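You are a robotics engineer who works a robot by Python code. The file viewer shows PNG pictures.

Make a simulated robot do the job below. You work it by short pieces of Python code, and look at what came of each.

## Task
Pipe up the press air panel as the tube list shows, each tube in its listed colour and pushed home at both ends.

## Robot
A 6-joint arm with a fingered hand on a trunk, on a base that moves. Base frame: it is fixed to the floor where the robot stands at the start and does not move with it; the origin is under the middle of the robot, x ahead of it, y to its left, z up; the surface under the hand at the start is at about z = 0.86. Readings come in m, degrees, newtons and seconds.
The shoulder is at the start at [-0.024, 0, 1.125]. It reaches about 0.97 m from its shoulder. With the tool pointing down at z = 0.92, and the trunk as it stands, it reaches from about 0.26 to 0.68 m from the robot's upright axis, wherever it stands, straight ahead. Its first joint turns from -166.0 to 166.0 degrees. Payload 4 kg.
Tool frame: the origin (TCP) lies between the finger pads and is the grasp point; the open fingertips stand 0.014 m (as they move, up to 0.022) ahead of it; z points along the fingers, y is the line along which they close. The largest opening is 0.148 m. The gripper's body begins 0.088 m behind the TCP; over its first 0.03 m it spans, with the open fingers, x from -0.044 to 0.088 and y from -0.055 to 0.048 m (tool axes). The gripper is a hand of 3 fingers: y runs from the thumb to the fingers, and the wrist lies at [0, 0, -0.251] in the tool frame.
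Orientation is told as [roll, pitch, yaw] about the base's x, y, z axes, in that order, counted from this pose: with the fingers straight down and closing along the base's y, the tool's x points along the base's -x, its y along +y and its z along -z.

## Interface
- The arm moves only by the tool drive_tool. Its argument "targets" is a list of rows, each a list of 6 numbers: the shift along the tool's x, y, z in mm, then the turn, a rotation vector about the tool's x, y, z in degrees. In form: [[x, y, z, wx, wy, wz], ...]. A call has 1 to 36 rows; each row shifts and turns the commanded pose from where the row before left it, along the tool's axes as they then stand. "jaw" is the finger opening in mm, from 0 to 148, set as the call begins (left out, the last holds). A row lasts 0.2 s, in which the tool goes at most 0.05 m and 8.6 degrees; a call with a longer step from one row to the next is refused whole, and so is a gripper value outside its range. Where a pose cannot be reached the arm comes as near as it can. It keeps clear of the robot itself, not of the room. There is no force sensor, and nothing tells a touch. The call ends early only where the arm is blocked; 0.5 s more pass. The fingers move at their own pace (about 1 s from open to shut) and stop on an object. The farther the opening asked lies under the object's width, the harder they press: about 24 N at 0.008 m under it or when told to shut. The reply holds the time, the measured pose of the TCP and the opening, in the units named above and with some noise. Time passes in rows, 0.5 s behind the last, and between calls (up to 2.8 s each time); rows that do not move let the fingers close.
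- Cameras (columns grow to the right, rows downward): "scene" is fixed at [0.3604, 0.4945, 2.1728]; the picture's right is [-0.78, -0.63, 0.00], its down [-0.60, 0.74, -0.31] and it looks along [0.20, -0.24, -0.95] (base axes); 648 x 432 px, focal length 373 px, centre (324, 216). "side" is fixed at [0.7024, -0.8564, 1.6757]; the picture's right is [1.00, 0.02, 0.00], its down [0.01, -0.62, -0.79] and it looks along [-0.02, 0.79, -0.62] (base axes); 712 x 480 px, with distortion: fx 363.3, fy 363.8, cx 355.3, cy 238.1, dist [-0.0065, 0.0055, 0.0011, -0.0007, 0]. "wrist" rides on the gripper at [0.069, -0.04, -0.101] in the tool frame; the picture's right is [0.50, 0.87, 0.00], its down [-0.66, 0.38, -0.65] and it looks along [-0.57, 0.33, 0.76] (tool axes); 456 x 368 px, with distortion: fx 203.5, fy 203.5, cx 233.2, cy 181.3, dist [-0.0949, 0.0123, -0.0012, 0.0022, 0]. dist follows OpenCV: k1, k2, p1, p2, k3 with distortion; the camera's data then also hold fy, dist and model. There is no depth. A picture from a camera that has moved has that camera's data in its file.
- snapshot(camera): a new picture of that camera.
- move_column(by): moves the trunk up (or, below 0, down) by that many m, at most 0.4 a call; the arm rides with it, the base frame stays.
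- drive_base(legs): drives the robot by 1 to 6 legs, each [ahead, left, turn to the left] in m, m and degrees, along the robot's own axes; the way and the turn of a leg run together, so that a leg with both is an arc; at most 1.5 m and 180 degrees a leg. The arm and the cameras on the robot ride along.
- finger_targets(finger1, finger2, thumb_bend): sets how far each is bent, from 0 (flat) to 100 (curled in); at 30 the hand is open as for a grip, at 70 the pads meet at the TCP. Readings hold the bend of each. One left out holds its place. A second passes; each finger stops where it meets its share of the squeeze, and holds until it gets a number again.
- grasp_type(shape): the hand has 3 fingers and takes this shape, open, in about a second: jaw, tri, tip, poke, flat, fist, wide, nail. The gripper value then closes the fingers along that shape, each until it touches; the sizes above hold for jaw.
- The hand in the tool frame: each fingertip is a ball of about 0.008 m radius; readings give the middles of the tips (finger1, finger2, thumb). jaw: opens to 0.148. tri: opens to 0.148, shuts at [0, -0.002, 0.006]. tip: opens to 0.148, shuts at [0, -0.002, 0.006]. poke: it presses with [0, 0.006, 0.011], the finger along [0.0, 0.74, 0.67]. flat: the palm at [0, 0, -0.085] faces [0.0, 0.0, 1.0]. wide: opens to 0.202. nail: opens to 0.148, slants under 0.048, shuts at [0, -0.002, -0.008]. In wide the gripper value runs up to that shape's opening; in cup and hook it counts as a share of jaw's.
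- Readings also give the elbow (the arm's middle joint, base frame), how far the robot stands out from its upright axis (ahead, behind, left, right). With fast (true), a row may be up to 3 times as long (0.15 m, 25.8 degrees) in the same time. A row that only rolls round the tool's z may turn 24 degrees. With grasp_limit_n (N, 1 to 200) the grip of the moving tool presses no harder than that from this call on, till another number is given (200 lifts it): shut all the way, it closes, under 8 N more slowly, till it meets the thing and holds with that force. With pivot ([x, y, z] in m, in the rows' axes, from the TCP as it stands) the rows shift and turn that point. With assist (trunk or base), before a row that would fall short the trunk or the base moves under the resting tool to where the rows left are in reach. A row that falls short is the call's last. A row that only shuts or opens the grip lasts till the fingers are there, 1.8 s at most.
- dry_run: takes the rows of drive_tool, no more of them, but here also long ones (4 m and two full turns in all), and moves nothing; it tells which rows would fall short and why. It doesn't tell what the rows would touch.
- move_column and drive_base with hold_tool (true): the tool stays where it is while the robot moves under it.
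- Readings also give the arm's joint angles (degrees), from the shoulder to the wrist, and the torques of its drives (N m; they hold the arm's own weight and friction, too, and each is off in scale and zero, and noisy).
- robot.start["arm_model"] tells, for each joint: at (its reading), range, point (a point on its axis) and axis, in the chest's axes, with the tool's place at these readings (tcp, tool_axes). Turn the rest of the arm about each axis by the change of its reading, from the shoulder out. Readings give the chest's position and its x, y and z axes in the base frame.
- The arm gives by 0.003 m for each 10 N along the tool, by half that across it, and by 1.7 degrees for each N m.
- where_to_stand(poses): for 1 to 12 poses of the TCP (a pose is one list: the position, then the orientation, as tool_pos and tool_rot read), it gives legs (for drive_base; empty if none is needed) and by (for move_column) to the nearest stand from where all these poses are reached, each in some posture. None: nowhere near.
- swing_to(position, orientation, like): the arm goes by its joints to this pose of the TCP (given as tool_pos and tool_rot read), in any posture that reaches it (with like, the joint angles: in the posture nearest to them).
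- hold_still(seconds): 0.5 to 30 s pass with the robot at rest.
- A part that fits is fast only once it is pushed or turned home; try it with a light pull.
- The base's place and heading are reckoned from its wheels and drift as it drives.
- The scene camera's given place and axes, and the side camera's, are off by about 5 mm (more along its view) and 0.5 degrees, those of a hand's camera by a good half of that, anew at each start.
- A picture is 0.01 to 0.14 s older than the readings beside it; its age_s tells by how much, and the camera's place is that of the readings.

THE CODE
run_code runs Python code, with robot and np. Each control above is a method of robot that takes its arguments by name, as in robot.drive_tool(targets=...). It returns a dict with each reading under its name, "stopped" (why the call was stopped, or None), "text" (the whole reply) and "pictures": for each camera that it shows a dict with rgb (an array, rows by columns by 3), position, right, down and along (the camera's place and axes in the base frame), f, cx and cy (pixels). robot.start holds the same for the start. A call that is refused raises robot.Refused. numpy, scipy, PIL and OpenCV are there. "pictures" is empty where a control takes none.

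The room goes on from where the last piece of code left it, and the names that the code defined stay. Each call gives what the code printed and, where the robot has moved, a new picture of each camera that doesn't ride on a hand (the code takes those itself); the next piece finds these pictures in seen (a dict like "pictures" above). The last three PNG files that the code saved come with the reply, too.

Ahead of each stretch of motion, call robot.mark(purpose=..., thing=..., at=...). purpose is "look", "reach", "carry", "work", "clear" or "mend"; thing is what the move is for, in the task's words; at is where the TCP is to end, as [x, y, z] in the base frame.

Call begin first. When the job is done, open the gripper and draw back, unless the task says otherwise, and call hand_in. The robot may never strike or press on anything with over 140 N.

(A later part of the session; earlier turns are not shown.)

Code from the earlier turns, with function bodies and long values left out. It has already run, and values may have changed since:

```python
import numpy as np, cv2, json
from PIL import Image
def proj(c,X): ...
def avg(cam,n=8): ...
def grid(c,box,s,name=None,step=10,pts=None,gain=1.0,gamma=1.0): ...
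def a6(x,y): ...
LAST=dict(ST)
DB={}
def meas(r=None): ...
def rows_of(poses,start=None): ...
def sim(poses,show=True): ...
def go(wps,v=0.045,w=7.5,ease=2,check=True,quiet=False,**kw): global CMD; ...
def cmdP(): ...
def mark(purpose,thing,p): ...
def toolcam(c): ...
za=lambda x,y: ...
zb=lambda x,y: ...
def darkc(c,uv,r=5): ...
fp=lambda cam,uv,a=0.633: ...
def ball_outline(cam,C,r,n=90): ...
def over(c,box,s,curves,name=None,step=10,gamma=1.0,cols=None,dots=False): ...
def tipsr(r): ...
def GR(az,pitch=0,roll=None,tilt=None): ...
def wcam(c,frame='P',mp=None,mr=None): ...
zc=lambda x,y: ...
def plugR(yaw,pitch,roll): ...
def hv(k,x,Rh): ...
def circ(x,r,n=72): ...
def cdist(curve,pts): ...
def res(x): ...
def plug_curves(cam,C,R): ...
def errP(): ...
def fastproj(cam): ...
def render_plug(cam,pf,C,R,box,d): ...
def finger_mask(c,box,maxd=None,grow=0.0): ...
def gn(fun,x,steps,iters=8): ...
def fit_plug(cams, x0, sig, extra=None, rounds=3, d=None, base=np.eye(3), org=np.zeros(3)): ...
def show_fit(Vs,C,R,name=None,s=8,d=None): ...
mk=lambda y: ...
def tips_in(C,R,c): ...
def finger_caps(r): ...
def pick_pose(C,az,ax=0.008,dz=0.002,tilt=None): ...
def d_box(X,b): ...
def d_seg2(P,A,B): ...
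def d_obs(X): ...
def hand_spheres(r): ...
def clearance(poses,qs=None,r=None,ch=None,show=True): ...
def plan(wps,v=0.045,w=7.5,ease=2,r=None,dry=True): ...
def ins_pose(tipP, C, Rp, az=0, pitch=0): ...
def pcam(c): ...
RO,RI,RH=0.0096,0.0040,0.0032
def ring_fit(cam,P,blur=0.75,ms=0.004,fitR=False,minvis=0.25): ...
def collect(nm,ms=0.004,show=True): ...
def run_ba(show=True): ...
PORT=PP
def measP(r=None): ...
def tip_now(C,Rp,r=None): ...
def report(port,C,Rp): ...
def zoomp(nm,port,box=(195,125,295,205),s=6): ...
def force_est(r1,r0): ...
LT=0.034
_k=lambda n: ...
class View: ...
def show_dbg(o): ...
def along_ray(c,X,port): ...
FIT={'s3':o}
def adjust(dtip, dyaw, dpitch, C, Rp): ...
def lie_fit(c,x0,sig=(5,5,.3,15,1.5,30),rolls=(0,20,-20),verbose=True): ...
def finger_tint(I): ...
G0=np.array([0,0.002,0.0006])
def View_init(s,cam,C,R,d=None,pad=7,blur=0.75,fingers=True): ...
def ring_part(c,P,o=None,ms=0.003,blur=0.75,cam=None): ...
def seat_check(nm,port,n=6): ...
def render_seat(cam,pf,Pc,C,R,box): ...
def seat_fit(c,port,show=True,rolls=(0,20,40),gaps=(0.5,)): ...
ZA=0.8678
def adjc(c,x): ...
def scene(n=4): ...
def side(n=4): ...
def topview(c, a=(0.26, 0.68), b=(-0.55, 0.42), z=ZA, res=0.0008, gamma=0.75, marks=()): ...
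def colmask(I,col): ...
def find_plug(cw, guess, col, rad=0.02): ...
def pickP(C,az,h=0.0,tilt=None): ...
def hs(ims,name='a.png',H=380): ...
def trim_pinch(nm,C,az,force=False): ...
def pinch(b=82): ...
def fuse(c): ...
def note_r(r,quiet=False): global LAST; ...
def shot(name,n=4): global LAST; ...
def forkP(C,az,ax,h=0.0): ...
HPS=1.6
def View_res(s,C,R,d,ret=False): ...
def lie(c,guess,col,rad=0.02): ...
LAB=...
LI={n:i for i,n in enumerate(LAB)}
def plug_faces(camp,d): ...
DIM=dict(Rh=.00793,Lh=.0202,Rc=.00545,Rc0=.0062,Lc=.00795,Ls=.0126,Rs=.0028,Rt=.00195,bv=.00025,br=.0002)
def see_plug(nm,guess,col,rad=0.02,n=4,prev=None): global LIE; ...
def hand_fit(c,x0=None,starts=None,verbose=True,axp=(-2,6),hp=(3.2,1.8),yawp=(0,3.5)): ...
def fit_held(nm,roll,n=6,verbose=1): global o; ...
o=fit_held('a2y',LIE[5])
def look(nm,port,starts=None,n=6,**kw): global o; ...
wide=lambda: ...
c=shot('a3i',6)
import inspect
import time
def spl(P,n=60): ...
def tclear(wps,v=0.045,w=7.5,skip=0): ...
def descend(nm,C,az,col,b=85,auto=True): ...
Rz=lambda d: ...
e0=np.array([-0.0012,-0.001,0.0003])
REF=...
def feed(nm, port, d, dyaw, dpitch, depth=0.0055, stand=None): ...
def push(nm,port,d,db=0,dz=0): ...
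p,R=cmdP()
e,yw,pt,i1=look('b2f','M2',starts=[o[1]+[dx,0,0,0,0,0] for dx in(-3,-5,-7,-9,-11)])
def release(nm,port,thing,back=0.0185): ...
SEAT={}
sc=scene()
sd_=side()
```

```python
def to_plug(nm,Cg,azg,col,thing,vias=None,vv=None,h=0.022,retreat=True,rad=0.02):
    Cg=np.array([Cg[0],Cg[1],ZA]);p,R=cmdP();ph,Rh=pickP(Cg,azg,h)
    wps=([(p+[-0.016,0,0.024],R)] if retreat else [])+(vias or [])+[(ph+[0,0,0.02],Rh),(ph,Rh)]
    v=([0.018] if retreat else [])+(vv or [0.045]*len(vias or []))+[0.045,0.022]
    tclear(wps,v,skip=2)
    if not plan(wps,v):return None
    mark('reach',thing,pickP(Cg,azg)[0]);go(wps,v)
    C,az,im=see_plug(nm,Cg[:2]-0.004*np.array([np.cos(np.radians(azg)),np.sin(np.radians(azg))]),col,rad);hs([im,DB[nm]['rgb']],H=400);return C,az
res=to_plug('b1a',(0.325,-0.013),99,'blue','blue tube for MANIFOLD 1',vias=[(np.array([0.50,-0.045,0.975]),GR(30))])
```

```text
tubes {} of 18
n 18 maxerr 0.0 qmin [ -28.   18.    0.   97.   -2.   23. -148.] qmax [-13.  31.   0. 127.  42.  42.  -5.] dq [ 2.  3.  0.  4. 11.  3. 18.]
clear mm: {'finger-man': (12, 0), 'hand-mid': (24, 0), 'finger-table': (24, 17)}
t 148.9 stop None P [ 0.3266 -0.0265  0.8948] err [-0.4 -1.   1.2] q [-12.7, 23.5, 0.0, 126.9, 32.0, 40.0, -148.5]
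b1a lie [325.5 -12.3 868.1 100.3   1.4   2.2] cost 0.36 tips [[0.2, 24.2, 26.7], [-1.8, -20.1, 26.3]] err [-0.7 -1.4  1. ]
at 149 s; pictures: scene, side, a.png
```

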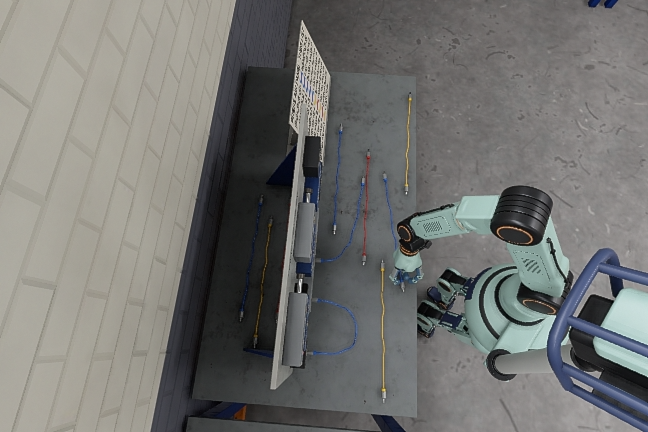

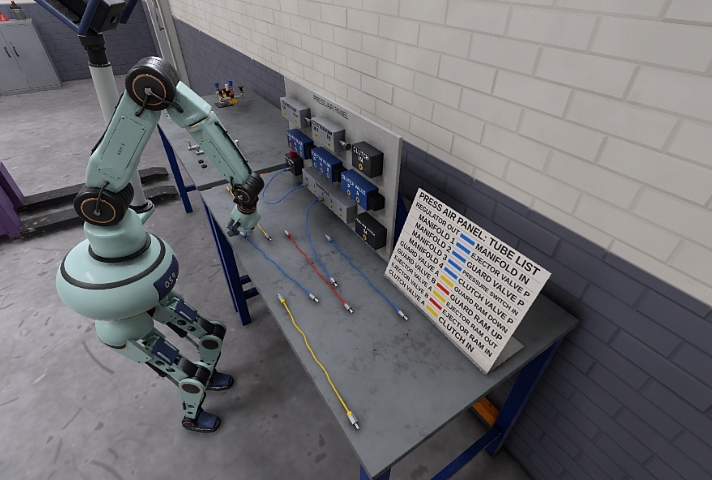

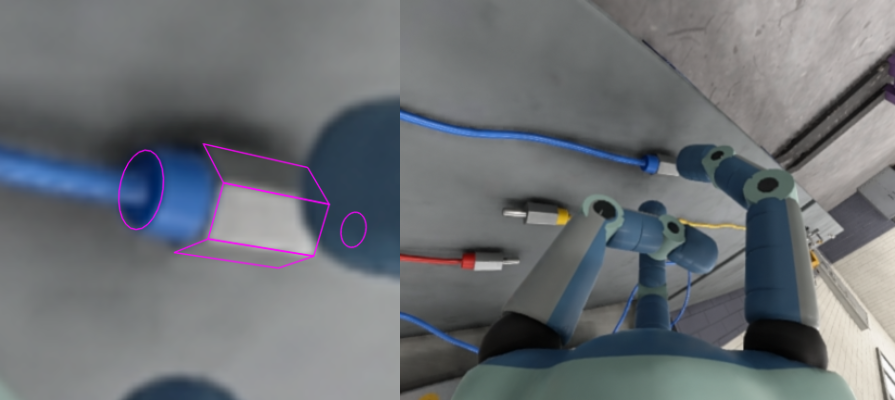

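```python
def grip(nm,C,az,col):
    C,az,ims=descend(nm,C,az,col)
    tp=tips_in(C,plugR(az,0,0),{'r':LAST})[:2].mean(0)
    if not(-1.0<tp[0]<2.4 and abs(tp[1])<2.2 and 2.8<tp[2]<5.6):print('not placed',tp);hs(ims,H=300);return False
    t=pinch(85);fit_held(nm+'h',LIE[5]);hs(ims+[grid(DB[nm+'h'],(208,148,296,198),6.6,None,0,gamma=0.6),show_fit(o[2],o[3],o[4])],H=300)
    return (t[0,0]-t[1,0])/2>9.8 and abs(t[0,1]-t[1,1])<3
print(grip('b1b',*res,'blue'))
```

```text
b1b lie [324.4 -12.9 867.9  99.7  -0.6   4.2] cost 0.43 tips [[3.6, 21.9, 4.6], [3.1, -22.4, 4.1]] err [-1.8 -0.1  0.9]
trim mm [-0.4 -2.2  0. ] deg 0.6
b1b2 lie [325.7 -12.8 868.1  99.7  -0.3   4.1] cost 0.42 tips [[1.6, 23.2, 5.1], [0.6, -21.1, 4.6]] err [-1.   0.   1.4]
pinch [[11.3, 1.4, -0.4], [-11.1, 1.6, 1.1]] [71.0, 71.0, 100.0] dz 1.7
0.427 [  3.5  -1.3  -3.5  -4.2  -0.6 -19.4] tip [37.4 -3.8 -3.8] pinch at [-4.2 -0.1  3.6]
0.439 [  4.6  -1.   -3.6  -0.3   2.1 -14.9] tip [38.6 -1.2 -2.4] pinch at [-5.1  0.1  3.9]
0.445 [  4.7  -1.5  -4.1  -1.2   1.4 -15.3] tip [38.7 -2.2 -3.2] pinch at [-5.2  0.3  4.4]
True
at 152 s; pictures: scene, side, a.png
```

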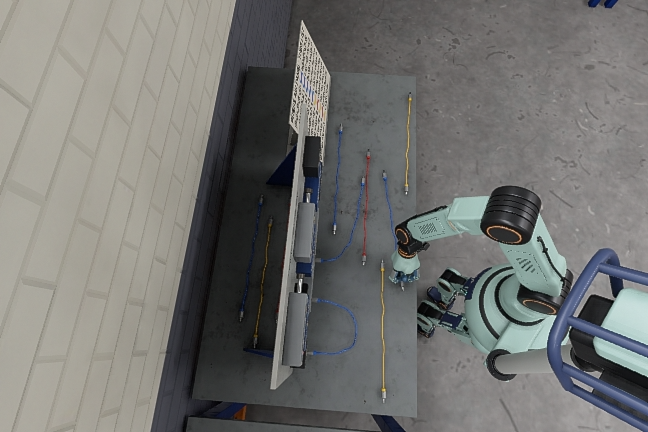

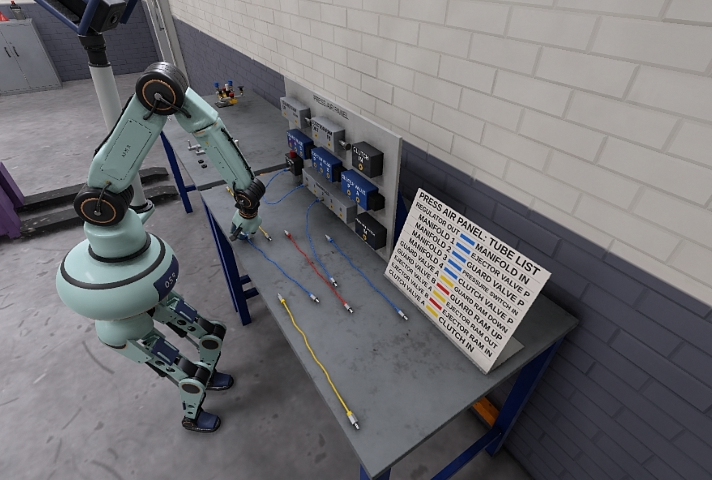

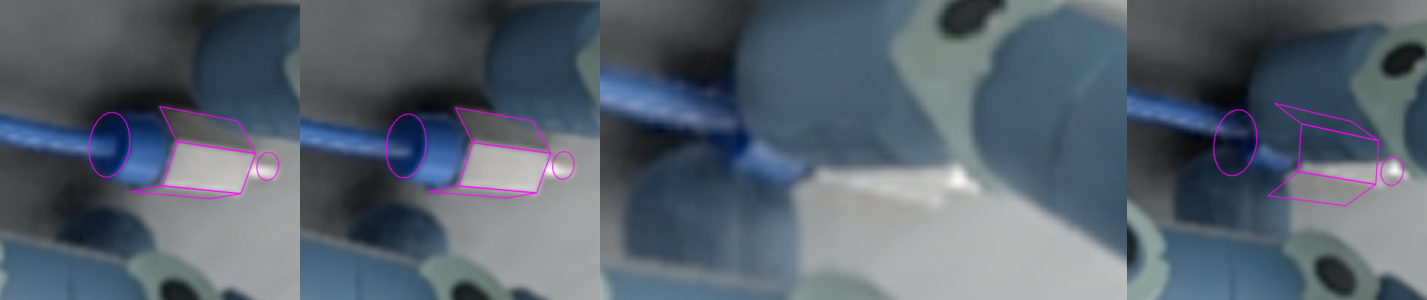

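```python
def wider():return [o[1]+[dx,0,0,dy,dy+dp,dr] for dx in(0,) for dy,dp in((0,0),(-4,0),(4,0),(0,4),(0,-4)) for dr in(-20,-10,0,10,20)]
def nominal(pitch=3.0,yaw=0):
    # plug pose in the tool as expected in the carry
    x=o[1].copy();x[3]=0.5*x[3]+0.5*yaw;x[4]=pitch;x[1]=0.5*x[1];B=GR(0).T
    return G0+B@x[:3]*1e-3,B@plugR(*x[3:6])
def carry(nm,port,thing,vias,vv,pitch=3.0,yaw=0,lift=(0,0,0.018),last=(0.024,0,0.002),rz=5):
    global REF
    pi_,Ri=ins_pose(PORT[port]-[0.007,-0.0006,-0.0003],*nominal(pitch,yaw));p,R=cmdP()
    wps=[(p+lift,R)]+vias+[(pi_-e0-last,Rz(rz)@Ri),(pi_-e0,Ri)];v=[0.014]+vv+[0.035,0.012]
    tclear(wps,v)
    if not plan(wps,v):return
    mark('carry',thing,pi_);go(wps,v);e,yw,pt,i2=look(nm,port,starts=wider(),verbose=2);REF=LAST
    hs([i2],H=330);collect(nm);return e,yw,pt
res=carry('b1d','M1','blue tube, first plug to MANIFOLD 1',[(np.array([0.37,0.0,0.945]),GR(70)),(np.array([0.47,0.018,0.965]),GR(32))],[0.035,0.04])
```

```text
tubes {} of 18
n 18 maxerr 0.0 qmin [ -35.   15.    0.  101.   -9.   16. -150.] qmax [-13.  30.   0. 129.  47.  39.   5.] dq [ 2.  3.  0.  5. 14.  3. 22.]
clear mm: {'finger-table': (6, 0), 'finger-man': (25, 17)}
t 155.7 stop None P [0.5876 0.016  0.9471] err [ 0.3 -0.2  1.4] q [-35.1, 29.7, 0.0, 101.1, -9.1, 21.4, 5.4]
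0.28 [  1.9  -1.8  -2.9   0.4   6.1 -30.6] tip [35.7 -1.6  0.7] pinch at [-2.1 -0.   3.7]
0.286 [  2.1  -1.9  -3.1   0.8   6.3 -30.2] tip [35.9 -1.4  0.6] pinch at [-2.2  0.   3.9]
0.302 [  2.   -1.7  -3.1   0.4   5.  -28. ] tip [35.8 -1.5 -0.2] pinch at [-2.2  0.   3.8]
0.307 [  2.4  -1.6  -3.6   0.    1.8 -24. ] tip [36.4 -1.6 -2.5] pinch at [-2.8  0.1  4.1]
0.341 [ 1.7  0.7 -2.9  0.3  2.4 13.7] tip [35.7  0.9 -1.4] pinch at [-2.1  0.2  3. ]
0.344 [ 1.6 -0.1 -3.7  1.2 -3.6 -3.7] tip [35.5  0.6 -5.8] pinch at [-2.4  0.   3.5]
b1d fit 0.28 [  1.9  -1.8  -2.9   0.4   6.1 -30.6] pinch [-2.1 -0.   3.7] | ring [ 0.2 -0.4] area 54 con 38 | tip-port [-6.5  1.3  3.3] tip-ring [-6.5  1.1  3.7] yaw 2.3 pitch 3.0 tips [[11.3, 1.4, -0.4], [-11.1, 1.6, 1.1]] err [-0.3 -0.4  0.9]
b1d M_IN [0.5 0.8] vis 1.01 cost 1.01 con 24 dist 0.149
b1d M3 [-1.5 -1.4] vis 1.02 cost 0.37 con 81 dist 0.249
at 156 s; pictures: scene, side, a.png
```

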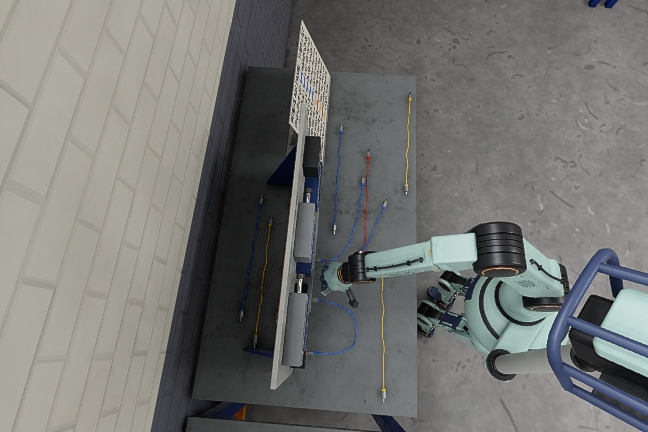

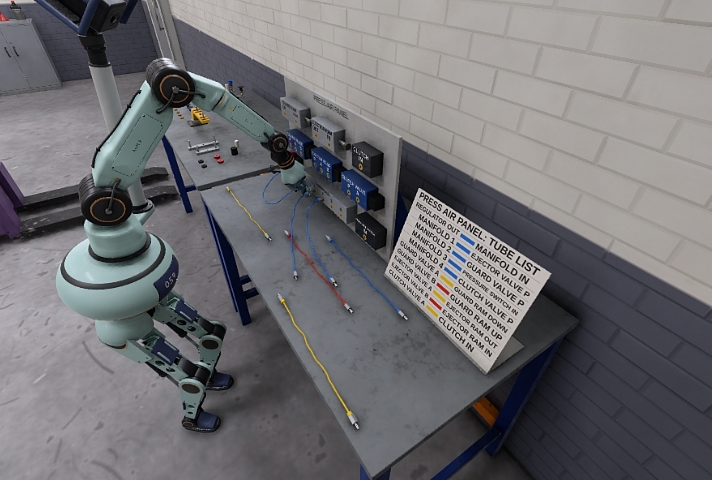

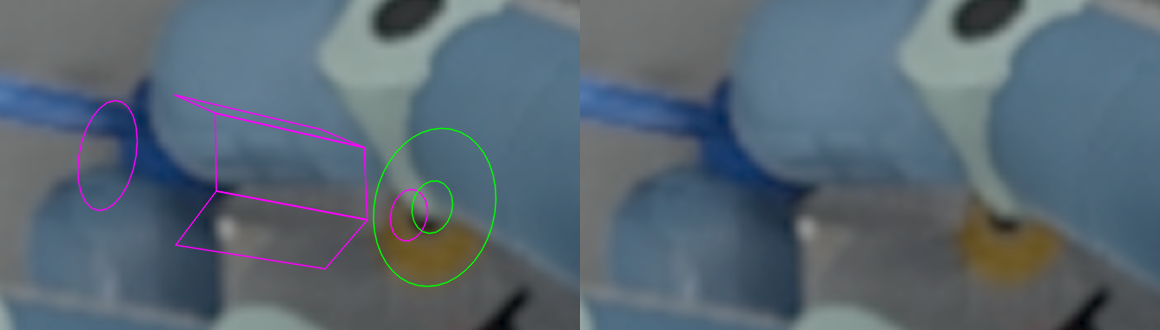

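```python
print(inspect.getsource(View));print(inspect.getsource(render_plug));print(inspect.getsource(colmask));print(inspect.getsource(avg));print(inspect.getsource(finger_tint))
c=shot('b1e',24)
def enh(c,box=(208,150,280,198),s=9,lo=None,hi=None):
    im=grid(c,box,s,None,0).astype(np.float32);lo=np.percentile(im,4) if lo is None else lo;hi=np.percentile(im,90) if hi is None else hi
    return np.clip((im-lo)/(hi-lo)*255,0,255).astype(np.uint8)
Image.fromarray(np.vstack([np.hstack([enh(c),enh(DB['b2d'])]),np.hstack([enh(DB['b1bh']),enh(DB['b2c'])])])).save('a.png')
```

```text
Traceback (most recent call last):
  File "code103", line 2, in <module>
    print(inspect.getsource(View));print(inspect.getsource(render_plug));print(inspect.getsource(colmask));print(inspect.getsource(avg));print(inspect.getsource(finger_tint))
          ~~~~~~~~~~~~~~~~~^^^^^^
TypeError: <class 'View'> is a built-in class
at 156 s; pictures: none, as the robot has not moved
```

```python
c=shot('b1e',24)
def enh(c,box=(208,150,280,198),s=9,lo=None,hi=None):
    im=grid(c,box,s,None,0).astype(np.float32);lo=np.percentile(im,4) if lo is None else lo;hi=np.percentile(im,90) if hi is None else hi
    return np.clip((im-lo)/(hi-lo)*255,0,255).astype(np.uint8)
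Image.fromarray(np.vstack([np.hstack([enh(c),enh(DB['b2d'])]),np.hstack([enh(DB['b1bh']),enh(DB['b2c'])])])).save('a.png')
```

```text
at 156 s; pictures: a.png
```

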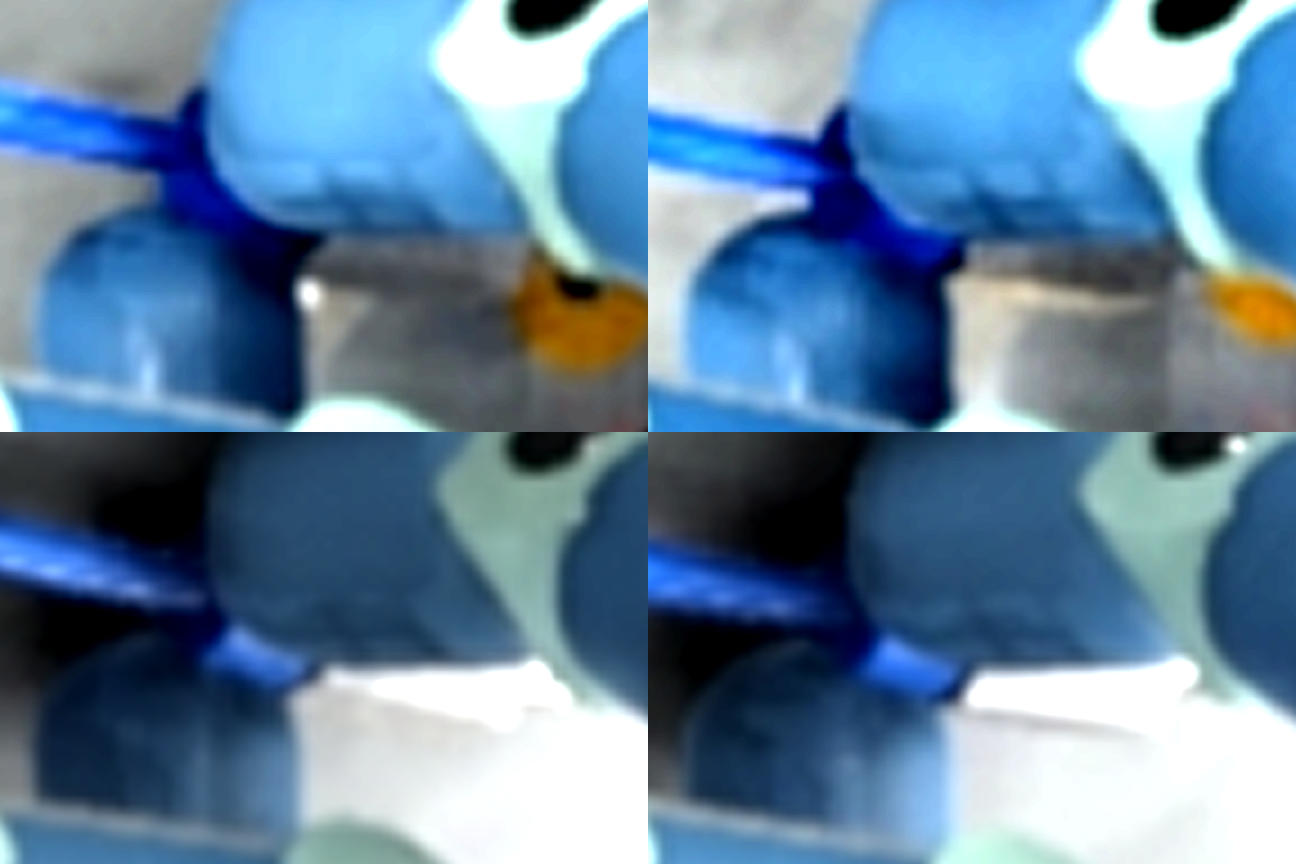

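```python
COL='blue';WCH=1.0
CU={'blue':np.array([-.5,-.5,1]),'red':np.array([1,-.5,-.5]),'yellow':np.array([.5,.5,-1])}
IC=[LI[k] for k in LAB if k[0]=='c'];IT=[LI[k] for k in LAB if k[0]=='t']
_init0=View.__init__
def View_init2(s,cam,C,R,d=None,pad=7,blur=0.75,fingers=True):
    _init0(s,cam,C,R,d,pad,blur,fingers);d=d or DIM
    A=render_plug(cam,s.pf,C,R,s.box,d);I=s.img;s.ch=I@CU[COL]
    reg=cv2.dilate((A[...,IC].sum(2)>0.1).astype(np.uint8),_k(6))>0
    reg&=cv2.dilate(((A[...,LI['tr']]+A[...,LI['tf']])>0).astype(np.uint8),_k(2))==0
    green=((I[...,1]-I[...,0])>np.maximum(6,0.07*I[...,1]))&(I[...,1]>=I[...,2]-2)
    fm=finger_mask(cam,s.box,None).astype(np.uint8)
    m=cv2.morphologyEx(((cv2.dilate(fm,_k(5))>0)&(finger_tint(I)|green)).astype(np.uint8),cv2.MORPH_OPEN,_k(2))
    s.u2=reg&(cv2.dilate(m,_k(1))==0)&(I.max(2)>45)
    cm=colmask(I,COL)&s.u2;s.k0=np.percentile(s.ch[cm],70) if cm.sum()>5 else 70.
def View_res2(s,C,R,d,ret=False):
    A=render_plug(s.cam,s.pf,C,R,s.box,d);A=cv2.GaussianBlur(A,(0,0),s.blur)
    act=np.nonzero(A.sum((0,1))[1:]>0.02)[0]+1;u=s.use.astype(np.float32)[...,None]
    Z=np.concatenate([s.img-A[...,:1]*s.bg,A[...,act]],2)
    if not hasattr(s,'nw'):s.nw=np.maximum(cv2.GaussianBlur(u[...,0],(0,0),HPS),1e-3)[...,None]
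    Z=(Z-0.88*cv2.GaussianBlur(Z*u,(0,0),HPS)/s.nw)[s.use];Y=Z[:,:3];M=Z[:,3:]
    col=np.linalg.solve(M.T@M+2e-3*np.eye(M.shape[1]),M.T@Y+2e-3*90)
    if ret: return A[...,:1]*s.bg+A[...,act]@col,col
    r=(Y-M@col)/2.5;r=(r/np.sqrt(np.sqrt(1+(r*r).sum(1,keepdims=True)/3))).ravel()*0.7
    M2=cv2.GaussianBlur(np.dstack([A[...,IC].sum(2),A[...,IT].sum(2)]),(0,0),0.7)[s.u2];y=s.ch[s.u2]
    k=np.linalg.solve(M2.T@M2+8*np.eye(2),M2.T@y+8*s.k0*np.array([0.9,1.15]));r2=(y-M2@k)/(0.1*s.k0)
    return np.r_[r,WCH*r2/np.sqrt(np.sqrt(1+r2*r2/4))]
View.__init__=View_init2;View.res=View_res2
t0=time.time()
for k,pt_ in [('v1','REG'),('v2','REG'),('v3','REG'),('v5','REG'),('v7','REG')]+[(k,'M_IN') for k in('a2z','a3b','a3c','a3d','a3e','a3g')]+[(k,'M2') for k in('b2d','b2e','b2f','b2g')]:
    f=hand_fit(DB[k],starts=[FIT[k][1]+[dx,0,0,0,0,0] for dx in(-1.5,1.5)],verbose=0)
    t,yw,pt=tip_now(f[3],f[4],DB[k]['r']);print(k,np.round(FIT[k][1],1),np.round(f[1],1),np.round((t-PORT[pt_])*1e3,1),round(yw,1),round(pt,1))
print(time.time()-t0)
e,yw,pt,i2=look('b1f','M1',n=16,starts=[[4.5,0.3,-3.3,0,p_,r_] for p_ in(1,5) for r_ in(-30,-20,-10,0,10,20)],verbose=2);hs([i2],H=330)
```

```text
v1 [ 5.8  1.  -3.1  1.   3.8  5.8] [ 5.9  0.8 -3.   1.7  3.8  3.7] [-6.6  1.6  0.3] 2.0 0.3
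v2 [ 4.2  0.6 -3.6  2.1  3.6  1.9] [ 4.6  0.4 -3.6  1.7  2.4  1.2] [4.4 0.6 0.8] 1.9 -1.1
v3 [ 2.3  0.6 -3.8  1.4  3.7  1. ] [ 2.4  0.6 -3.7  2.1  3.1  0.1] [ 8.2 -0.1 -0. ] 2.4 -0.4
v5 [-2.6  0.4 -4.5  0.3  3.2  0.5] [-2.6  0.4 -4.5  0.9  3.4 -0. ] [13.6  0.1 -0.7] 1.2 -0.2
v7 [ 8.   0.5 -3.4  0.1  3.1  0.1] [ 8.9  0.2 -3.5  0.1  3.4  0.2] [13.9 -1.4 -1. ] 0.4 0.1
a2z [ 2.9  1.  -2.4 -6.9 -5.5 47.3] [ 2.8  0.5 -2.5 -8.8 -5.9 41.8] [-6.  -3.3 -1.7] -4.5 -3.5
a3b [ 1.5  1.9 -2.7 -9.8 -4.8 39.4] [  2.    1.   -3.3 -12.9  -6.4  32.2] [-0.5 -2.2 -2.4] -6.1 -1.8
a3c [ 1.3  1.9 -2.8 -8.7 -2.7 41.4] [ 1.6  1.4 -3.1 -9.1 -2.4 36.8] [6.5 1.4 0.4] -2.3 2.1
a3d [-1.3  1.6 -3.9 -8.2 -3.6 42.6] [-0.9  1.  -4.3 -9.1 -3.9 36.1] [10.9 -0.4 -0.6] -2.4 0.4
a3e [-4.1  1.8 -3.5 -8.5 -4.  33.2] [-3.8  1.4 -3.7 -8.8 -3.9 29.7] [14.3 -0.3 -0.7] -2.0 0.5
a3g [ 1.1  2.  -3.  -7.8 -4.7 38.6] [ 1.9  0.9 -3.8 -8.6 -4.3 27.2] [13.5 -1.1  0. ] -1.9 0.3
b2d [ 6.   0.4 -3.8  0.3  4.4  7.1] [ 6.   0.5 -3.6  1.   4.8  6.6] [-5.6  0.2  2.7] 0.4 3.9
b2e [ 4.4  0.3 -4.2 -0.   4.3  8.1] [ 4.2  0.5 -3.9  0.9  4.7  7.2] [5.  1.  1.1] 0.8 0.5
b2f [-1.5  0.2 -4.9 -1.8  1.5 10.9] [-1.7  0.3 -4.7  0.1  3.   8.9] [14.   0.5 -0.5] 0.0 -1.3
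b2g [ 8.4  0.6 -3.3 -1.4  1.7  8.2] [ 8.2  0.6 -3.2 -0.5  1.9  8.7] [12.9 -0.2 -1. ] -0.6 -2.1
17.81320095062256
0.323 [ 6.5  0.5 -4.9 -2.3  3.7  6.9] tip [40.4 -0.8 -2.7] pinch at [-6.7 -0.1  5.4]
0.325 [ 6.5  0.5 -5.  -1.1  5.2  4.3] tip [40.4 -0.2 -1.9] pinch at [-6.6 -0.1  5.6]
0.329 [ 6.7  0.5 -5.1 -0.8  5.2  4.2] tip [40.5  0.  -1.9] pinch at [-6.7 -0.1  5.7]
0.33 [ 6.8  0.4 -5.1  0.3  6.8  1.8] tip [40.5  0.6 -1.1] pinch at [-6.7 -0.1  6. ]
0.33 [ 5.1  1.8 -3.3 -0.5  6.7 24.9] tip [38.8  1.5  0.7] pinch at [-5.2  0.1  4.4]
0.331 [ 6.4  0.8 -4.7 -0.4  6.5  6.6] tip [40.2  0.5 -0.8] pinch at [-6.3 -0.1  5.5]
b1f fit 0.32 [ 6.5  0.5 -4.9 -2.3  3.7  6.9] pinch [-6.7 -0.1  5.4] | ring [ 0.1 -0.5] area 62 con 37 | tip-port [-2.   2.2 -0.3] tip-ring [-2.   2.2  0.1] yaw -0.4 pitch 0.6 tips [[11.3, 1.4, -0.4], [-11.1, 1.6, 1.1]] err [-0.3 -0.4  0.9]
at 156 s; pictures: a.png
```

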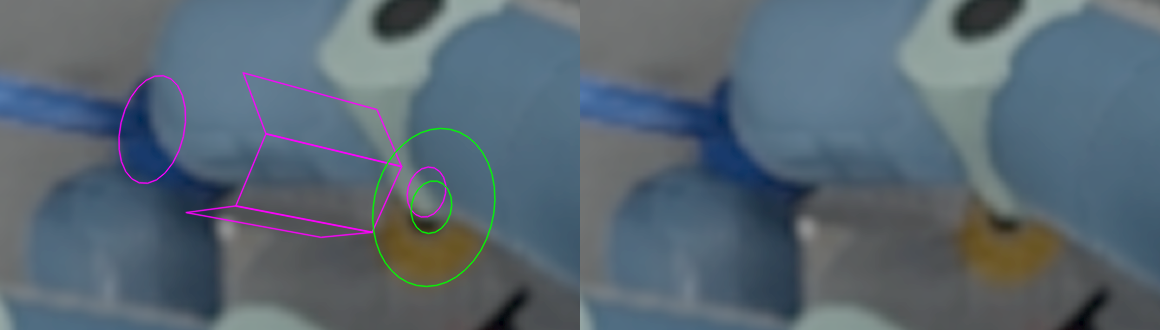

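```python
REF=LAST
mark('work','blue tube: push plug into MANIFOLD 1',cmdP()[0]+[0.018,0,0])
e,yw,pt,i1=feed('b1g','M1',(-2.2,0.3),0.0,-0.7);hs([i1],H=330)
```

```text
F [3.4 0.1 1.2]
b1g fit 0.30 [ 3.5  2.8 -3.4  0.7  6.5 41.7] pinch [-3.8 -0.1  4.6] | ring [0.9 0.9] area 57 con 25 | tip-port [2.6 3.  2. ] tip-ring [2.6 2.1 1. ] yaw 2.6 pitch 2.7 tips [[10.7, 1.6, 0.7], [-11.5, 0.9, 0.7]] err [-1.1 -1.4 -0.5]
at 157 s; pictures: scene, side, a.png
```

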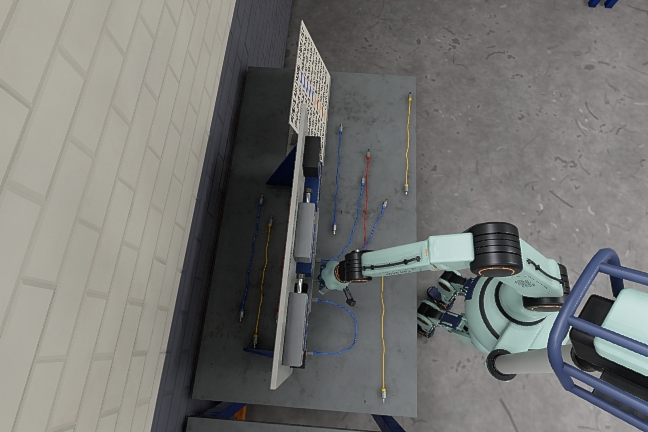

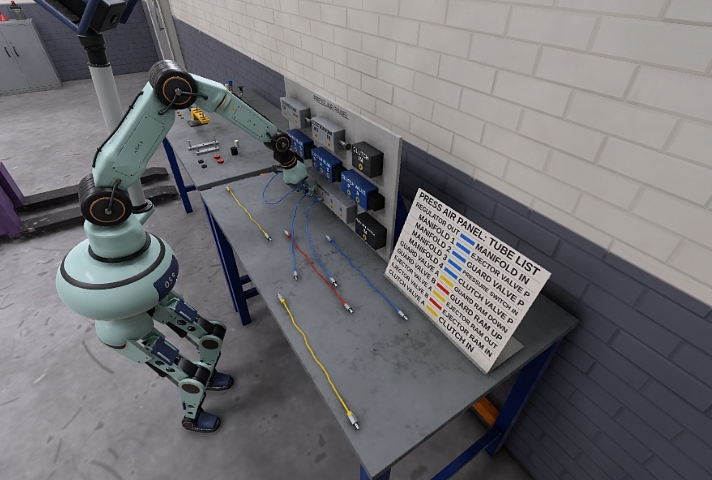

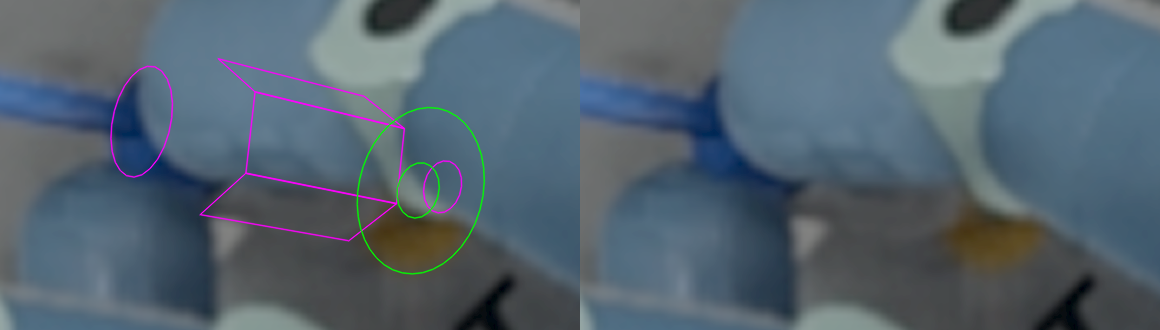

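```python
p,R=cmdP();go([(p+[0.009,0,0.0],R)],v=0.005,ease=1,quiet=True);print('F',np.round(force_est(LAST,REF),1))
e,yw,pt,i1=look('b1h','M1',starts=[[x_,0.5,-4.3,-1.5,4,r_] for x_ in(1,3) for r_ in(-20,-10,5,20)],verbose=2);hs([i1],H=330)
```

```text
F [ 7.4 -0.2  0.8]
0.409 [-0.5  3.7 -2.5  0.4  5.9 63. ] tip [33.3  3.9  1. ] pinch at [-2.6 -0.2  4.5]
0.411 [ 0.7  2.6 -3.8  1.7  7.4 40. ] tip [34.4  3.6  0.6] pinch at [-3.6 -0.1  4.4]
0.412 [ 2.5  0.6 -5.7  0.6  7.3  6.2] tip [36.3  1.  -1.4] pinch at [-5.1 -0.4  5.5]
0.415 [ 2.5  0.7 -5.6 -0.   6.7  9. ] tip [36.2  0.7 -1.7] pinch at [-5.1 -0.2  5.4]
0.415 [ 2.3  0.9 -5.4  0.7  7.4  8.4] tip [36.   1.3 -1. ] pinch at [-4.9 -0.5  5.3]
0.418 [ 2.4  0.8 -5.5  0.3  7.5  9.4] tip [36.1  1.  -1. ] pinch at [-5.  -0.3  5.3]
b1h fit 0.41 [-0.5  3.7 -2.5  0.4  5.9 63. ] pinch [-2.6 -0.2  4.5] | ring [ 0.1 -0.1] area 25 con 17 | tip-port [4.3 3.5 3.3] tip-ring [4.3 3.4 3.4] yaw 2.3 pitch 2.1 tips [[9.8, -1.3, -0.6], [-10.6, -1.3, 0.8]] err [-4.5 -1.4  0.1]
at 158 s; pictures: scene, side, a.png
```

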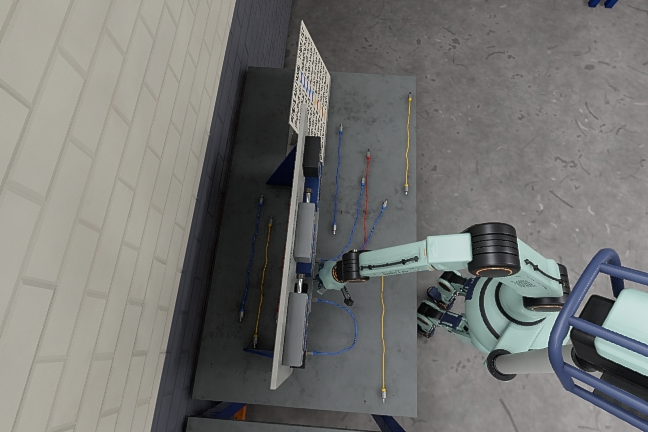

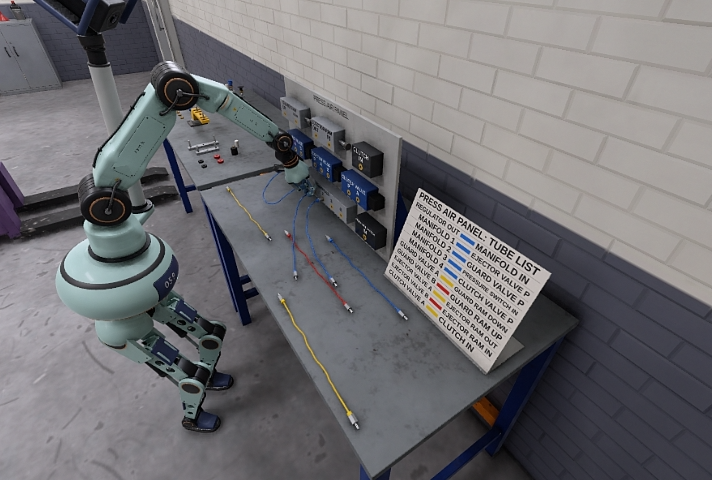

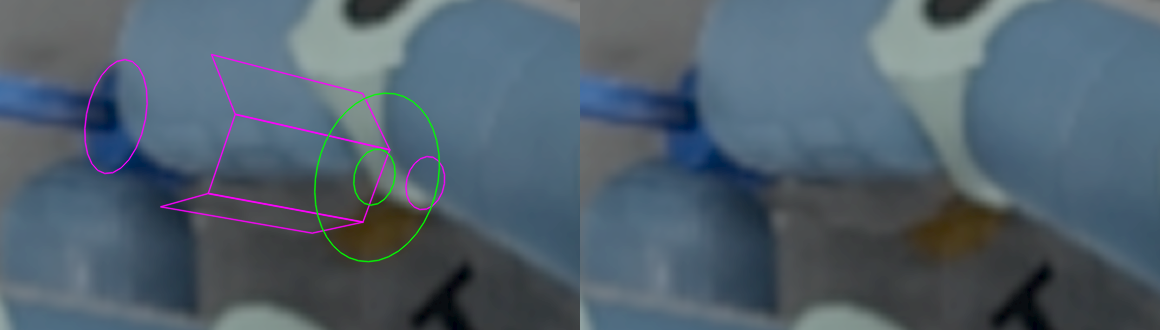

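```python
def unroll(R):
    x=R[:,0];y=GR(0).T[:,1];y=y-x*(x@y);y/=np.linalg.norm(y);return np.c_[x,y,np.cross(x,y)]
def hand_fit(c,x0=None,starts=None,verbose=True,axp=(-3,6),hp=(4.2,1.3),yawp=(0,3.5)):
    t=wcam(c,'T');tips=np.array(c['r']['fingertips']);G=(tips[0]+tips[1])/2;B=GR(0).T;out=[]
    def extra(C,R):
        v=(G*[0.5,1,1]-C)@unroll(R)*1e3
        return np.array([v[1]/0.45*3,(np.degrees(np.arcsin(R[0,0]))-yawp[0])/yawp[1]*3,(v[2]-hp[0])/hp[1]*3,(v[0]-axp[0])/axp[1]*3])
    for s_ in (starts or [x0]):
        x,c_,Vs,(C,R)=fit_plug([t],s_,[8,3,8,20,30,60],extra=extra,rounds=3,base=B,org=G0);out.append((c_,x,Vs,C,R))
    out.sort(key=lambda o:o[0])
    for o in out[:verbose*3]:print(round(o[0],3),np.round(o[1],1),'tip',np.round((o[3]+o[4][:,0]*LT-G0)@B*1e3,1),'pinch at',np.round((G-o[3])@unroll(o[4])*1e3,1))
    return out[0]
exec(inspect.getsource(look).replace('@o[4]*1e3','@unroll(o[4])*1e3'))
for k,pt_ in [('v1','REG'),('v3','REG'),('v5','REG')]+[(k,'M_IN') for k in('a2z','a3a','a3b','a3c','a3d','a3e','a3g')]+[(k,'M2') for k in('b2d','b2e','b2f','b2g')]+[(k,'M1') for k in('b1f','b1g','b1h')]:
    x=FIT[k][1].copy();x[1]=0.3;x[2]=-3.8
    f=hand_fit(DB[k],starts=[np.r_[x[:5],x[5]+dr] for dr in(-20,0,20)],verbose=0);G=np.mean(DB[k]['r']['fingertips'][:2],0)
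    t,yw,pt=tip_now(f[3],f[4],DB[k]['r']);print(k,'%.2f'%f[0],np.round(f[1],1),'pinch',np.round((G-f[3])@unroll(f[4])*1e3,1),'tip',np.round((t-PORT[pt_])*1e3,1),round(yw,1),round(pt,1))
o=f
```

```text
v1 0.35 [ 6.1  0.6 -3.3  1.6  3.7  2.6] pinch [-6.   0.2  4.2] tip [-6.4  1.4  0. ] 1.9 0.3
v3 0.34 [ 2.5  0.4 -3.9  2.1  3.1  0.3] pinch [-6.5  0.4  4.2] tip [ 8.4 -0.3 -0.2] 2.4 -0.4
v5 0.32 [-2.6  0.4 -4.4  0.8  3.1 -0.6] pinch [-5.4  0.2  4.5] tip [13.6 -0.  -0.8] 1.1 -0.5
a2z 0.35 [ 4.5 -1.3 -4.1 -9.2 -4.7 43.7] pinch [-4.  -0.4  3.3] tip [-4.1 -5.1 -2.6] -4.8 -2.3
a3a 0.38 [  0.6  -0.4  -5.2 -12.6  -5.   34.5] pinch [-4.3  0.3  3.8] tip [ 2.  -5.5 -2.8] -6.7 -0.5
a3b 0.39 [  4.1  -0.9  -5.2 -11.7  -4.4  34. ] pinch [-4.6 -0.2  4.9] tip [ 2.1 -3.1 -3. ] -4.9 0.2
a3c 0.42 [ 3.7 -0.6 -5.1 -9.1 -1.8 35.3] pinch [-3.8 -0.2  5. ] tip [ 8.9 -0.3 -1. ] -2.3 2.7
a3d 0.42 [ 0.8 -0.8 -6.2 -8.1 -2.1 40.6] pinch [-5.   0.3  4.4] tip [13.  -1.4 -1.2] -1.4 2.3
a3e 0.35 [-1.9 -0.4 -5.7 -8.  -2.8 31.6] pinch [-4.3  0.8  4.9] tip [16.5 -1.5 -1.9] -1.2 1.6
a3g 0.44 [ 3.2 -0.5 -5.3 -8.5 -3.7 31.6] pinch [-2.9  0.2  4.7] tip [15.2 -2.3 -0.9] -1.7 0.9
b2d 0.45 [ 6.4  0.1 -4.   1.4  4.8  5.9] pinch [-6.1 -0.3  5.4] tip [-5.2 -0.   2.4] 0.8 3.9
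b2e 0.44 [ 4.8 -0.1 -4.6  0.8  4.8  6.8] pinch [-6.2 -0.4  5.4] tip [5.5 0.4 0.5] 0.8 0.6
b2f 0.37 [-1.  -0.5 -5.5 -0.1  2.8  8.3] pinch [-6.5  0.1  5.3] tip [14.7 -0.5 -1.5] -0.1 -1.5
b2g 0.33 [ 8.6  0.3 -3.5 -1.   1.7  7. ] pinch [-6.9 -0.2  4.2] tip [13.2 -0.9 -1.5] -1.1 -2.3
b1f 0.33 [ 6.9  0.3 -5.3 -0.1  6.  -0.1] pinch [-6.8 -0.2  6.1] tip [-1.7  3.2  0.6] 1.8 2.9
b1g 0.32 [ 5.9  0.4 -5.7  0.5  8.2 33.5] pinch [-5.7 -0.7  6.2] tip [4.9 0.5 0.5] 2.4 4.4
b1h 0.42 [  3.1   0.1  -6.3   0.4   6.8 118.8] pinch [-5.6 -0.5  6.1] tip [ 7.7  0.1 -0.2] 2.3 3.0
at 158 s; pictures: none, as the robot has not moved
```

```python
def look_in(nm,port,dxs=(0,),n=6,drs=(0,)):
    # plug's stem is in the port: fit with its axis tied to the hole
    global o
    c=shot(nm,n);t=wcam(c,'T');B=GR(0).T;pm,Rm=measP(c['r']);G=np.mean(c['r']['fingertips'][:2],0)
    f_=ring_part(c,PORT[port],o);Pp=PORT[port] if(f_['area']<8 or f_['con']<6) else 0.5*(PORT[port]+f_['P']);Pt=Rm.T@(Pp-pm);at=Rm.T@np.array([1.,0,0])
    def extra(C,R):
        U=unroll(R);v=(G*[0.5,1,1]-C)@U*1e3;w=(Pt-C)@U*1e3;an=np.degrees(at@U)
        return 3*np.array([v[1]/1.2,(v[2]-4.5)/2,w[1]/0.45,w[2]/0.45,an[1]/2.5,an[2]/2.5])
    out=[]
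    for dx in dxs:
        for dr in drs:
            x,c_,Vs,(C,R)=fit_plug([t],o[1]+[dx,0,0,0,0,dr],[8,3,8,20,30,60],extra=extra,rounds=3,base=B,org=G0);out.append((c_,x,Vs,C,R))
    o=min(out,key=lambda q:q[0]);FIT[nm]=o;tp,yw,pt=tip_now(o[3],o[4])
    print(nm,'fit %.2f'%o[0],np.round(o[1],1),'pinch',np.round((G-o[3])@unroll(o[4])*1e3,1),'ring',np.round(f_['x'],1),'| tip-port',np.round((tp-PORT[port])*1e3,1),'yaw %.1f pitch %.1f'%(yw,pt),'tips',np.round(np.array(LAST['fingertips'][:2])*1e3,1).tolist(),'err',np.round(errP()*1e3,1))
    cw=wcam(c);F=plug_faces(o[4].T@(t['position']-o[3]),DIM);pf=fastproj(t)
    cv=[pf(np.vstack([Pn,Pn[:1]])@o[4].T+o[3]) for n_,Pn in F if (n_[0]=='h' and n_!='hr') or n_=='cr'];bx=(208,148,296,198)
    im=over(cw,bx,6.6,cv+[proj(cw,f_['P']+circ(0,RO,40))],None,0,gamma=0.6,cols=[(255,0,255)]*len(cv)+[(0,255,0)])
    return tp-PORT[port],yw,pt,np.hstack([im,enh(c,bx,6.6)])
o=list(o);o[1]=o[1].copy();o[1][5]=0
p,R=cmdP();go([(p+[0.0115,0.0007,0.0006],R)],v=0.005,ease=1,quiet=True);print('F',np.round(force_est(LAST,REF),1))
e,yw,pt,i1=look_in('b1i','M1',(-2,-4,-6),drs=(-20,0,20));hs([i1],H=330)
```

```text
F [10.3  0.1  0.5]
b1i fit 0.46 [ -1.8   1.2  -5.7  -1.6   3.9 -10.5] pinch [-4.3 -0.7  5.4] ring [0.1 1.2] | tip-port [13.4  0.3  0.5] yaw 0.3 pitch 0.1 tips [[11.0, -3.7, -1.4], [-9.7, -4.4, -1.7]] err [-5.5 -1.7  1. ]
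at 159 s; pictures: scene, side, a.png
```

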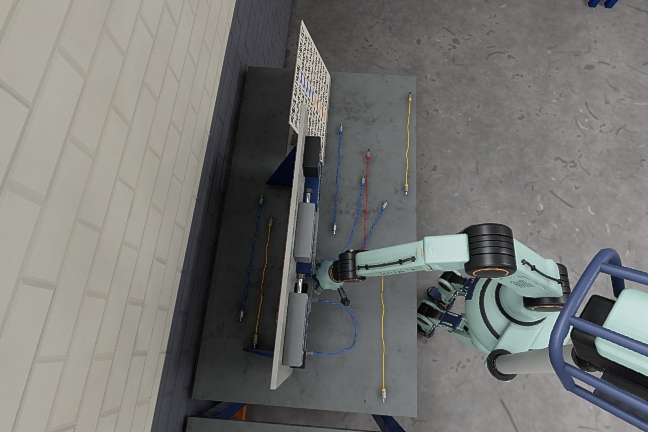

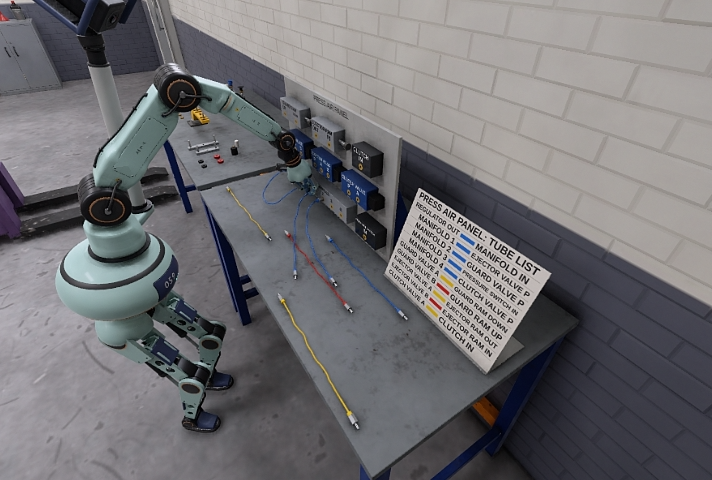

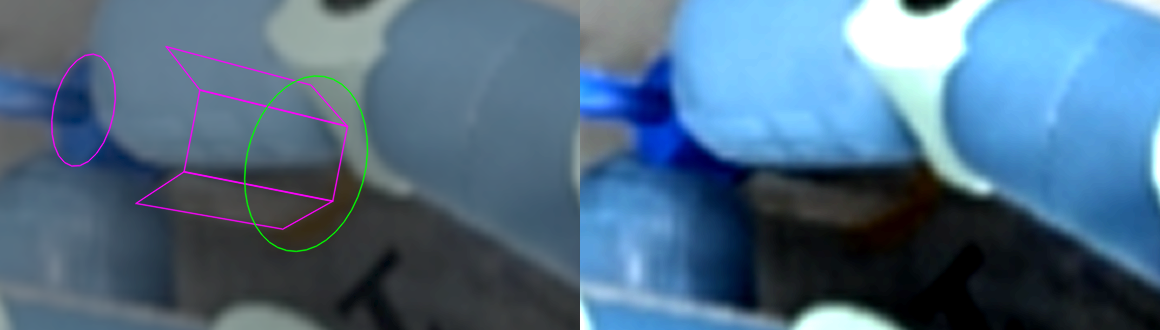

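```python
def release(nm,port,thing,back=0.0185,extra=0.0):
    p,R=cmdP()
    if extra:go([(p+[extra,0,0],R)],v=0.004,ease=1,quiet=True);print('F',np.round(force_est(LAST,REF),1));p,R=cmdP()
    go([(p+[-back,0,0.0003],R)],v=0.008,ease=1,quiet=True);print('F',np.round(force_est(LAST,REF),1))
    e,yw,pt,i1=look_in(nm,port,(6,8,10,12))
    if e[0]<0.0118: print('NOT HOME?');hs([i1],H=330);return False
    mark('clear',thing,cmdP()[0]);note_r(robot.finger_targets(finger1=61,finger2=61),True)
    c=shot(nm+'s',8);x,i2=seat_fit(c,port);SEAT[port]=x;hs([i1,i2],H=300);return True
def bench(a=(0.26,0.68),b=(-0.65,0.3),name='b.png',res=0.001,marks=()):
    global sc,sd_
    sc=scene();sd_=side();Image.fromarray(np.vstack([topview(sc,a=a,b=b,res=res,marks=marks),topview(sd_,a=a,b=b,res=res,marks=marks)])).save(name)
release('b1j','M1','blue tube at MANIFOLD 1',extra=0.0025,back=0.018);bench()
```

```text
F [13.6 -0.8  0.7]
F [-3.5 -1.   2. ]
b1j fit 0.32 [ 7.6  0.4 -5.4 -1.2  3.  -3.3] pinch [-6.  -0.   5.4] ring [-1.2 -0.3] | tip-port [13.  -0.4 -0.5] yaw 0.7 pitch -0.6 tips [[11.2, 2.9, 1.5], [-10.2, 3.2, 1.3]] err [ 0.2 -2.   0.3]
M1 seat: cost 0.27 gap 0.7 mm ring [0.5 0.4] roll,yaw,pitch [-8.3  1.  -0.1]
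at 162 s; pictures: scene, side, a.png, b.png
```

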